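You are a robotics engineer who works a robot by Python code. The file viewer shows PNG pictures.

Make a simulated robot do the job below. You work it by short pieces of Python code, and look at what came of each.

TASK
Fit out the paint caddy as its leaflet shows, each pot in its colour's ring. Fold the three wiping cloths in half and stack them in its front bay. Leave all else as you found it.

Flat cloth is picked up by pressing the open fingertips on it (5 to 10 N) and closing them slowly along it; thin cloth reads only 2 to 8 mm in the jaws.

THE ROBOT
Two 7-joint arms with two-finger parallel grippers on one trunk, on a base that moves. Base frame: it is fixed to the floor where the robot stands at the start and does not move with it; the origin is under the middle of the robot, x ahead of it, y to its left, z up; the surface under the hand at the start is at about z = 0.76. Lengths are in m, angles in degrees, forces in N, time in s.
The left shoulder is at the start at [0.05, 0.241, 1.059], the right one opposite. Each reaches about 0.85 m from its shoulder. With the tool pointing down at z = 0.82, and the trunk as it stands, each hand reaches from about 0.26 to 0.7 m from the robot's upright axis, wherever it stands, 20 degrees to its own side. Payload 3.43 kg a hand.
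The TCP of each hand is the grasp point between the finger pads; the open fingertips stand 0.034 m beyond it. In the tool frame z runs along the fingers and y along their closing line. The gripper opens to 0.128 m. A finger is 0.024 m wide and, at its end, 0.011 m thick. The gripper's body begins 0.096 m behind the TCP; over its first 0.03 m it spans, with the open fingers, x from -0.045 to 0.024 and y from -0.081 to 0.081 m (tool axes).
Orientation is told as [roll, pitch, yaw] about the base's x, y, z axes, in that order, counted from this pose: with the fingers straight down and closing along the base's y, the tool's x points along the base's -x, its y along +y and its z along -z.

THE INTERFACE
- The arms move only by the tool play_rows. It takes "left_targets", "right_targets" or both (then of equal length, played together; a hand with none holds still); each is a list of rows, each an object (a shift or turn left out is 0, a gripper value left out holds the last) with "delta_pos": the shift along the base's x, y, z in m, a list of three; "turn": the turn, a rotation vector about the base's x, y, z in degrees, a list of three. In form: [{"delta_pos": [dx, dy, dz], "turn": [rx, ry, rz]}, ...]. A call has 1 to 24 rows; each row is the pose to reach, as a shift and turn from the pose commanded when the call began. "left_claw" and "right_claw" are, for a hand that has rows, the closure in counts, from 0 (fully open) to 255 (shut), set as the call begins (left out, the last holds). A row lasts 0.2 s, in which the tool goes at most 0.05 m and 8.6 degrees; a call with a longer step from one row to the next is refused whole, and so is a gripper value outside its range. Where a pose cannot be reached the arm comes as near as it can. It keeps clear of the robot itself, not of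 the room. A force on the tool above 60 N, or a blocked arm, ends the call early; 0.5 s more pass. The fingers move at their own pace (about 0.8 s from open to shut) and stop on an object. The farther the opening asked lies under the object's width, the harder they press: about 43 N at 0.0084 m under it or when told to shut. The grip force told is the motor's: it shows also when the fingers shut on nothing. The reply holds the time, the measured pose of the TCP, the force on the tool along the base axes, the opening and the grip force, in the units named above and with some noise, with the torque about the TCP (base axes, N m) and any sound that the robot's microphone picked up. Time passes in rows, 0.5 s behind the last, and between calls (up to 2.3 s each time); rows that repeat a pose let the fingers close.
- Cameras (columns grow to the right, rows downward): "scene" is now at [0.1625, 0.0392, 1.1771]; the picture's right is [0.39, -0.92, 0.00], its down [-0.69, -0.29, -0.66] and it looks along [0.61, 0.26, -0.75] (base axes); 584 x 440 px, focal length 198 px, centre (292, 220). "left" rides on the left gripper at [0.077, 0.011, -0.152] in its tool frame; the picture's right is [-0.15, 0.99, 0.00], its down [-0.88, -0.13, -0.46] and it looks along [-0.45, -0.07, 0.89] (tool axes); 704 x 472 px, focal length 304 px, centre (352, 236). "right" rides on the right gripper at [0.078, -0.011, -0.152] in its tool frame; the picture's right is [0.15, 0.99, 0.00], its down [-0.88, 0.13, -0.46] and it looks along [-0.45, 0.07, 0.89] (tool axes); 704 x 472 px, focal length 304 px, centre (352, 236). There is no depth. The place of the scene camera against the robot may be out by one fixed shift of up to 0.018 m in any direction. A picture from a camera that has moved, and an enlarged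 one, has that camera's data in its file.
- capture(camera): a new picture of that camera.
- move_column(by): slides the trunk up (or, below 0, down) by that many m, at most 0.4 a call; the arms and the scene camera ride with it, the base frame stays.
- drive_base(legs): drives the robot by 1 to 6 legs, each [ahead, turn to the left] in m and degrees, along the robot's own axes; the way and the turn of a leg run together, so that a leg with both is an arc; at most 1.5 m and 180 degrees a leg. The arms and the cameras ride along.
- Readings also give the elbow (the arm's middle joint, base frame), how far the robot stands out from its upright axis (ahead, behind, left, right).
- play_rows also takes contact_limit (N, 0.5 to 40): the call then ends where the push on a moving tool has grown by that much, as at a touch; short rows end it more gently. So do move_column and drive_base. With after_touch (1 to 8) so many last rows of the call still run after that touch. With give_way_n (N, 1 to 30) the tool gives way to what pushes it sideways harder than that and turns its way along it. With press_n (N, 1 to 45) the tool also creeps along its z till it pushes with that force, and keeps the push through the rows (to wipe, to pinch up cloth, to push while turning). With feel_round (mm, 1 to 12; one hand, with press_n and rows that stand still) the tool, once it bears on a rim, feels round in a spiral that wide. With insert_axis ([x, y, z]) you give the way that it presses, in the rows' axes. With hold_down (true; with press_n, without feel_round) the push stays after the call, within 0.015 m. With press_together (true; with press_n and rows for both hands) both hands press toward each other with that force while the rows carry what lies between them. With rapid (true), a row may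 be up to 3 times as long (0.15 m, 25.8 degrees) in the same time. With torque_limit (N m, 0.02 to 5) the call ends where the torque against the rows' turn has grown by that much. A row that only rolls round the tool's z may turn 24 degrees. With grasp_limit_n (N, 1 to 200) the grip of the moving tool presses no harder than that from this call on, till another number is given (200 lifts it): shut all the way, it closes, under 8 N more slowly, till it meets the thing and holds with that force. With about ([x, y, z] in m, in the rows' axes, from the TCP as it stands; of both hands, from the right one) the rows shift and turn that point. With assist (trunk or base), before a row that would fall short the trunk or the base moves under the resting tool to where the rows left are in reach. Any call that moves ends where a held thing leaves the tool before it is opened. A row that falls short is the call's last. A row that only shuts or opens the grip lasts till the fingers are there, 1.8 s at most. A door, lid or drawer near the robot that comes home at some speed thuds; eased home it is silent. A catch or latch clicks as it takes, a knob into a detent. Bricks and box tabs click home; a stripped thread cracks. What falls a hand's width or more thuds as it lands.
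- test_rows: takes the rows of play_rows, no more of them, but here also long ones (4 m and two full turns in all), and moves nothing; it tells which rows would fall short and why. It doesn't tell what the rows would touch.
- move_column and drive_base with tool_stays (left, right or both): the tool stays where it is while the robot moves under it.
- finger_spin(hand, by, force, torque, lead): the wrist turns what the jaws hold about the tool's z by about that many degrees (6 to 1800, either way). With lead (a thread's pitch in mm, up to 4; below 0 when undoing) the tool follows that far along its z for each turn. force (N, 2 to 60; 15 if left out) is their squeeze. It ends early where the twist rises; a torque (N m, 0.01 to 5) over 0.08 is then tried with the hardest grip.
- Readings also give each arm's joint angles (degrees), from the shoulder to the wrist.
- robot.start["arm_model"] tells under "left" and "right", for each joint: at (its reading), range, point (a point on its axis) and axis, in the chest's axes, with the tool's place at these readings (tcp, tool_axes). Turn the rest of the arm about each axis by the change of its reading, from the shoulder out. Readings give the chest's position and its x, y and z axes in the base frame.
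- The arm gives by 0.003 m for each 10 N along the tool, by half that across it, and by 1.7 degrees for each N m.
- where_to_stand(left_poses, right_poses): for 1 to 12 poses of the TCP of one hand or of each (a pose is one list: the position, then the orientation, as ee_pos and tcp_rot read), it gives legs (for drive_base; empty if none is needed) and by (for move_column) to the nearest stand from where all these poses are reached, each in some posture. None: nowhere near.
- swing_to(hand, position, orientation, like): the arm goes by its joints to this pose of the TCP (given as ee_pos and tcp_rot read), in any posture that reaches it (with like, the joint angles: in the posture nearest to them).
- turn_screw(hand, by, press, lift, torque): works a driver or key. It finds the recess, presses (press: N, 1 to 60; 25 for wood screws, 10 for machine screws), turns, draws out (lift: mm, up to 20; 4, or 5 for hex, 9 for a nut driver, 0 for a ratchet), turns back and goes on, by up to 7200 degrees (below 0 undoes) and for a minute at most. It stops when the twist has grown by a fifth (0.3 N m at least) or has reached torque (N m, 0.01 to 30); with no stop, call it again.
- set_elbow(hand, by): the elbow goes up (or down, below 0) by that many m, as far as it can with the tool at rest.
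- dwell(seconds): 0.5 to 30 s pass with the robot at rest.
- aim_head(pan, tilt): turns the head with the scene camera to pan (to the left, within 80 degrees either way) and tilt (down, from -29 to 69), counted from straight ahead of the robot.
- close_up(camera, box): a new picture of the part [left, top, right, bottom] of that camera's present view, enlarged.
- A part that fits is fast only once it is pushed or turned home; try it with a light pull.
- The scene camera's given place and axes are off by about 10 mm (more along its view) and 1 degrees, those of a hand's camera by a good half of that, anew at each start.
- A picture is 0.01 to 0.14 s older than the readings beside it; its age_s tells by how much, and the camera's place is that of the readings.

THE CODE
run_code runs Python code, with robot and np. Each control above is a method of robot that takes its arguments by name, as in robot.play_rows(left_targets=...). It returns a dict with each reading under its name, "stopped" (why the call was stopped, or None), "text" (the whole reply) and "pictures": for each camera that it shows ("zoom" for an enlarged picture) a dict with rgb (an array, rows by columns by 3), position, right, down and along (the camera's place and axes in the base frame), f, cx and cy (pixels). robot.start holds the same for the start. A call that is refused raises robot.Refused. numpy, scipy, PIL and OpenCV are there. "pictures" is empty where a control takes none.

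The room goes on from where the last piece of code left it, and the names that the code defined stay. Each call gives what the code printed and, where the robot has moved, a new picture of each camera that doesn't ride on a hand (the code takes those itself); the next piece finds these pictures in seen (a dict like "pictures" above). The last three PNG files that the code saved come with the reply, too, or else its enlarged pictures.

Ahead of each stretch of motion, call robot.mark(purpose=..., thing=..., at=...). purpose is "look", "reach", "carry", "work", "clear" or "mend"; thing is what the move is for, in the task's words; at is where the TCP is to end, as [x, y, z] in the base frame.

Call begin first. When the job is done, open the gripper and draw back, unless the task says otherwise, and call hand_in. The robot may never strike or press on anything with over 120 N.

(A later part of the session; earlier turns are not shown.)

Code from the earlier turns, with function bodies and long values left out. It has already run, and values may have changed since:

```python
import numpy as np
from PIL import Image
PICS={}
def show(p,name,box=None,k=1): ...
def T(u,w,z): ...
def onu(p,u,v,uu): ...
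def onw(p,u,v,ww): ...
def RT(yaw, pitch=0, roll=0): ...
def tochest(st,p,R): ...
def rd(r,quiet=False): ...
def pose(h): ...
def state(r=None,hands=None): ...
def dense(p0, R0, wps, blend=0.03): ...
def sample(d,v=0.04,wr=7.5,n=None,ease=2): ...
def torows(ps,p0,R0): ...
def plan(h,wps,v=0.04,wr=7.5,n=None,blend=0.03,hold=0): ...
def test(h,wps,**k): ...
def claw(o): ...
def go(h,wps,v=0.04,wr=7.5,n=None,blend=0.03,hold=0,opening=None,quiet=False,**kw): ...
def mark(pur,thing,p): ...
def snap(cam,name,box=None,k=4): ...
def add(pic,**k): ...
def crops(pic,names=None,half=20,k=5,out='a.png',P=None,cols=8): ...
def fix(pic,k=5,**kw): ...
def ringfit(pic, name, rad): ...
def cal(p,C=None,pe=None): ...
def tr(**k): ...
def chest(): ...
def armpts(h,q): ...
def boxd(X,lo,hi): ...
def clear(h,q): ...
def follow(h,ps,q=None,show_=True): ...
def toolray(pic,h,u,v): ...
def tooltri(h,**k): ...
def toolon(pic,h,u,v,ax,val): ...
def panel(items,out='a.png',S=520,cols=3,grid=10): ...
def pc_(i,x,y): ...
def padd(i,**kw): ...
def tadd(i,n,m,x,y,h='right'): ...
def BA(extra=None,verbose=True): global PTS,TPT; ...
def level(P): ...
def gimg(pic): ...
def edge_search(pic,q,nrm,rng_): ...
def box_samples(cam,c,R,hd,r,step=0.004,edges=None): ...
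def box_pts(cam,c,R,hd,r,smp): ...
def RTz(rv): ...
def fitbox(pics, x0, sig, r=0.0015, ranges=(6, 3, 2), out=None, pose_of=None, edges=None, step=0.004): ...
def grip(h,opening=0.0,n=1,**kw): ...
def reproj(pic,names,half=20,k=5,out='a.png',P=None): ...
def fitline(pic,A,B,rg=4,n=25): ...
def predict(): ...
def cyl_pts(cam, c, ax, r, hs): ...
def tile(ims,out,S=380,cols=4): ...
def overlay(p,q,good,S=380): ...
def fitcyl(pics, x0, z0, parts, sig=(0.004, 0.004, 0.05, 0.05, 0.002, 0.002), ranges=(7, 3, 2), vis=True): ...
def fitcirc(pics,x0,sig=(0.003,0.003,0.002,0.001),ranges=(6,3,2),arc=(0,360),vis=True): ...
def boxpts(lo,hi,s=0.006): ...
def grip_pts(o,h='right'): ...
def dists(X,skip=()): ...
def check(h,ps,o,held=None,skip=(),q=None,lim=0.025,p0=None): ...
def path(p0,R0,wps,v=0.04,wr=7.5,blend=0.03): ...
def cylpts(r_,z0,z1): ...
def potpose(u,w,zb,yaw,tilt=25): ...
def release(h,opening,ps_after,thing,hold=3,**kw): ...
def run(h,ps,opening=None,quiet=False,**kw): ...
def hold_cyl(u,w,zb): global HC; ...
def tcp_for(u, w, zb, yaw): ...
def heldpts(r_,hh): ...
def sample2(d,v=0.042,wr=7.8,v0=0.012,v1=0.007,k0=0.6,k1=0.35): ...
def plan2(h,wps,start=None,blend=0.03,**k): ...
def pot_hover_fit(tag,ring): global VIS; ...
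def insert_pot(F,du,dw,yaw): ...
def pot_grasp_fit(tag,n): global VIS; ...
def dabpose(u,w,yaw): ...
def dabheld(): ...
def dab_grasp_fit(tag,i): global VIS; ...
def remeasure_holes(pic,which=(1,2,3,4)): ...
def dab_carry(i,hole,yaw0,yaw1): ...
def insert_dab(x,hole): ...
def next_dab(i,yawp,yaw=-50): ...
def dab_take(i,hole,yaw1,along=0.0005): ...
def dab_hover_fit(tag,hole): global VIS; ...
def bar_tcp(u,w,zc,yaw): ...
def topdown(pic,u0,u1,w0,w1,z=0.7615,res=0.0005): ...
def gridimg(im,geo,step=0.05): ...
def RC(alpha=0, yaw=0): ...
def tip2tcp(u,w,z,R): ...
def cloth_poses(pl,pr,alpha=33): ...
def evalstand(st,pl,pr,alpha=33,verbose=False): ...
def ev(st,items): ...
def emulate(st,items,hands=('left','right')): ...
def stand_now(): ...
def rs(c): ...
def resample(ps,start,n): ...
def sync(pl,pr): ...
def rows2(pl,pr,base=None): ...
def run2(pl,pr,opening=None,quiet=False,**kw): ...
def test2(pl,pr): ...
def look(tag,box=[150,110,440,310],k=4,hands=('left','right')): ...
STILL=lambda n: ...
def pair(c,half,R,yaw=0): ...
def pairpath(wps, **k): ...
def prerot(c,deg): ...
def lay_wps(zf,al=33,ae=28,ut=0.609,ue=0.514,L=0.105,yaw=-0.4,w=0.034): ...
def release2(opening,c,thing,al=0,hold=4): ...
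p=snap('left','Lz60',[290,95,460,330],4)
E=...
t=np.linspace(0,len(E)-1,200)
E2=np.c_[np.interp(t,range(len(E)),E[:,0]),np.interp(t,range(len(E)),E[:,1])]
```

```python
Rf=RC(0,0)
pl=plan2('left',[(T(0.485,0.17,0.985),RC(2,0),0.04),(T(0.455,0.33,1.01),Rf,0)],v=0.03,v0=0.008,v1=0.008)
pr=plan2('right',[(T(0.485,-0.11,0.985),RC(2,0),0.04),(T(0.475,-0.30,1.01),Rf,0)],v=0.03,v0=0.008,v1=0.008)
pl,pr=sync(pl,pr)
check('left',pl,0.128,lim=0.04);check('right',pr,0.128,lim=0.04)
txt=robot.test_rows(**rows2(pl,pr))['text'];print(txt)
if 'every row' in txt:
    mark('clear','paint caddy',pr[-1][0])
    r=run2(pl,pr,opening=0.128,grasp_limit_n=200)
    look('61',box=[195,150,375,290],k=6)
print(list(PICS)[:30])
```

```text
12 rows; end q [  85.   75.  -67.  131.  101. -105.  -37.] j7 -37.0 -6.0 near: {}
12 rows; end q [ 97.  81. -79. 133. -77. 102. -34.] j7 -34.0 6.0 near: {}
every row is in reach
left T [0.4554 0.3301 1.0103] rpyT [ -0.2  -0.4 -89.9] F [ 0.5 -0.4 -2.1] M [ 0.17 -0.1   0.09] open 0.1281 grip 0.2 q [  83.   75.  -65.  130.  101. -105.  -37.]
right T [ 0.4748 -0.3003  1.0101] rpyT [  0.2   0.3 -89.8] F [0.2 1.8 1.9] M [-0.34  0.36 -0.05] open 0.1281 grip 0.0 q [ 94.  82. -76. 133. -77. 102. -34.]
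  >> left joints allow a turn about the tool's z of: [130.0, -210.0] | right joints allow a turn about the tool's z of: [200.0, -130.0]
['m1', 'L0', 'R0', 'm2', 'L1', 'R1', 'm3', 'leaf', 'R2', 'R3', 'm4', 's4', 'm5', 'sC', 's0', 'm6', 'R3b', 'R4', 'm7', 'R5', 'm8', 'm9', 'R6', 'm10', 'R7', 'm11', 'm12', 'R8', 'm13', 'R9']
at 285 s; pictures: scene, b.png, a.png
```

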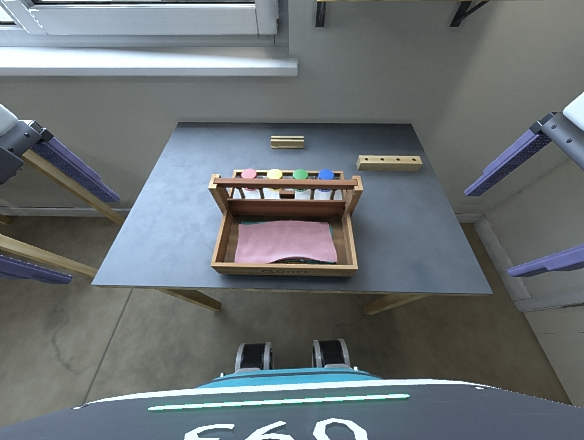

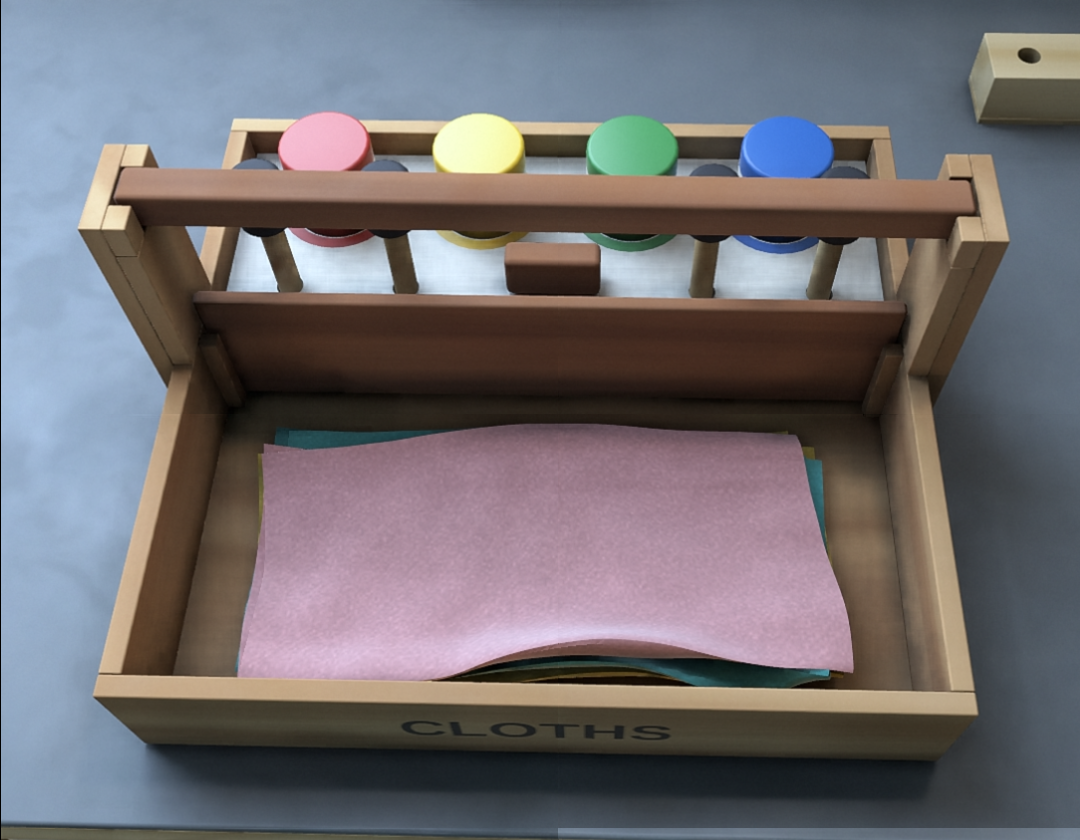

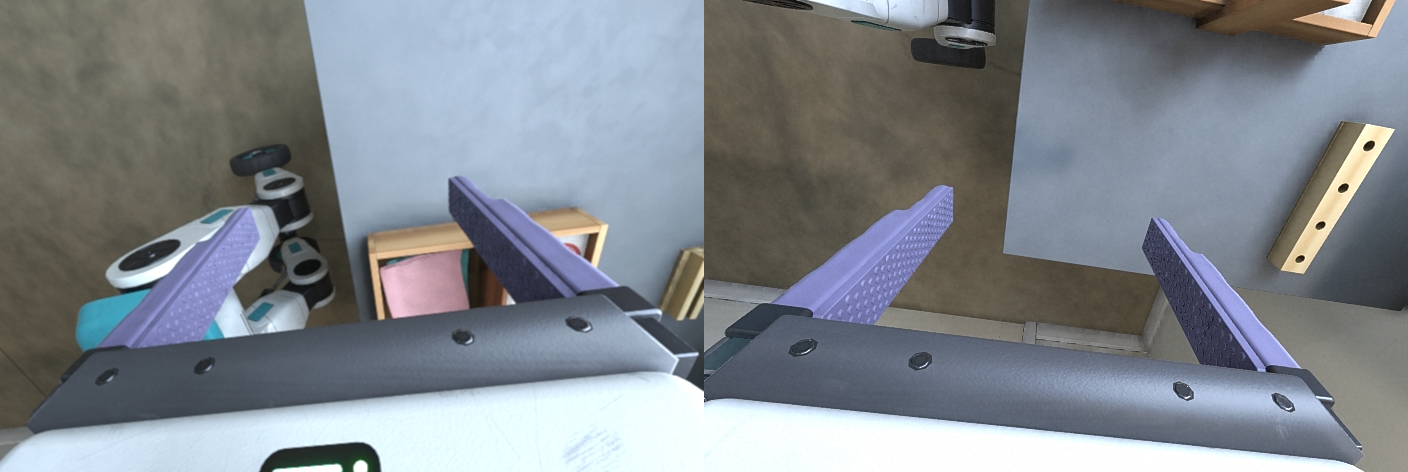

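```python
I=Image.fromarray(PICS['leaf']['rgb']);print(I.size);I.thumbnail((1400,1400));I.save('a.png')
I=Image.fromarray(PICS['m1']['rgb']);print(I.size);I.thumbnail((1400,1400));I.save('b.png')
p=snap('scene','z61',[205,162,365,222],6);show(p,'c.png')
```

```text
(864, 684)
(1640, 760)
at 285 s; pictures: a.png, b.png, c.png
```

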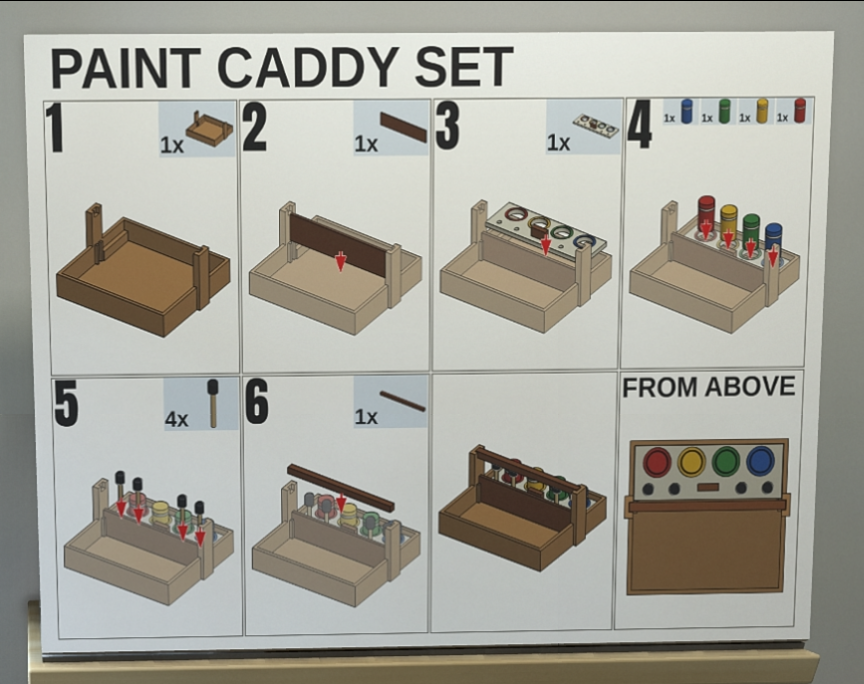

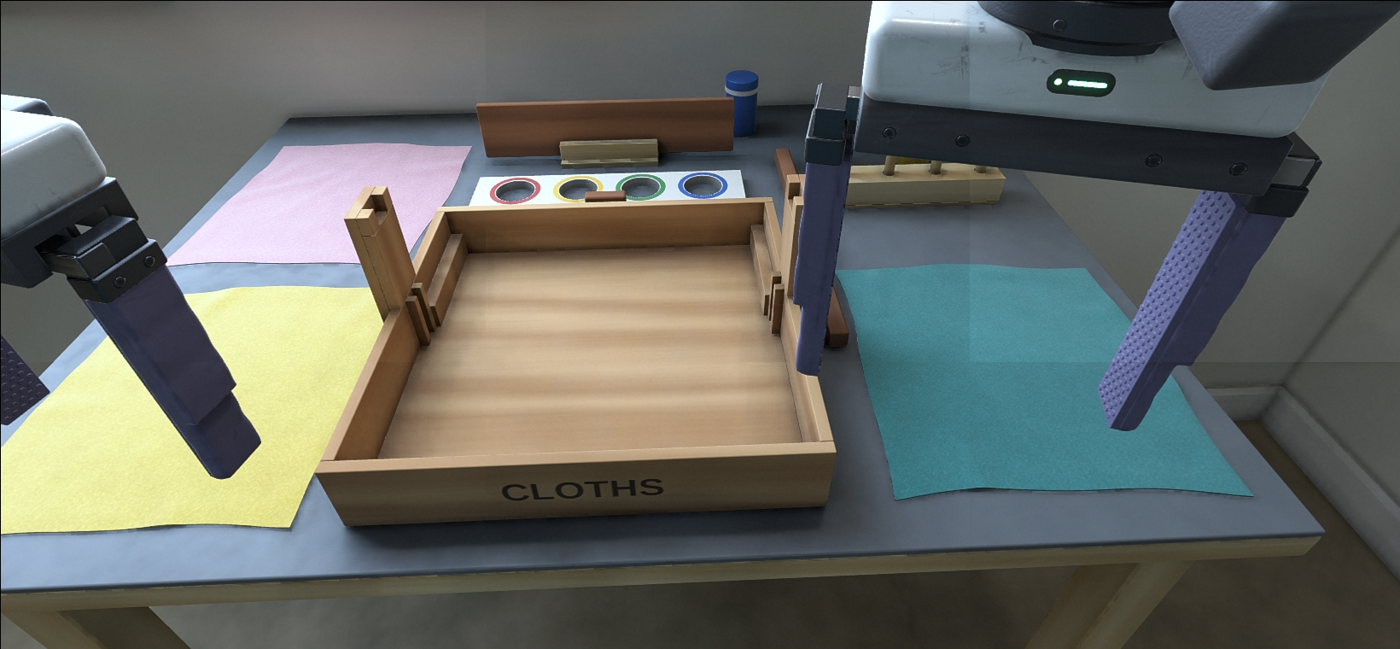

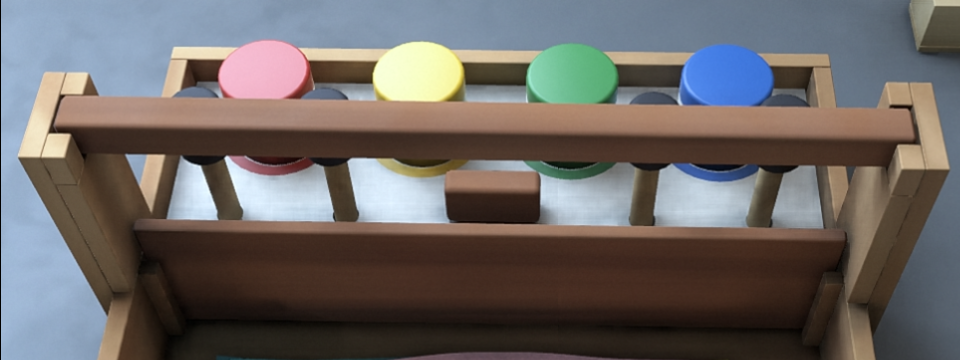

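Request:
hand_in()

```text
Handed in.
```

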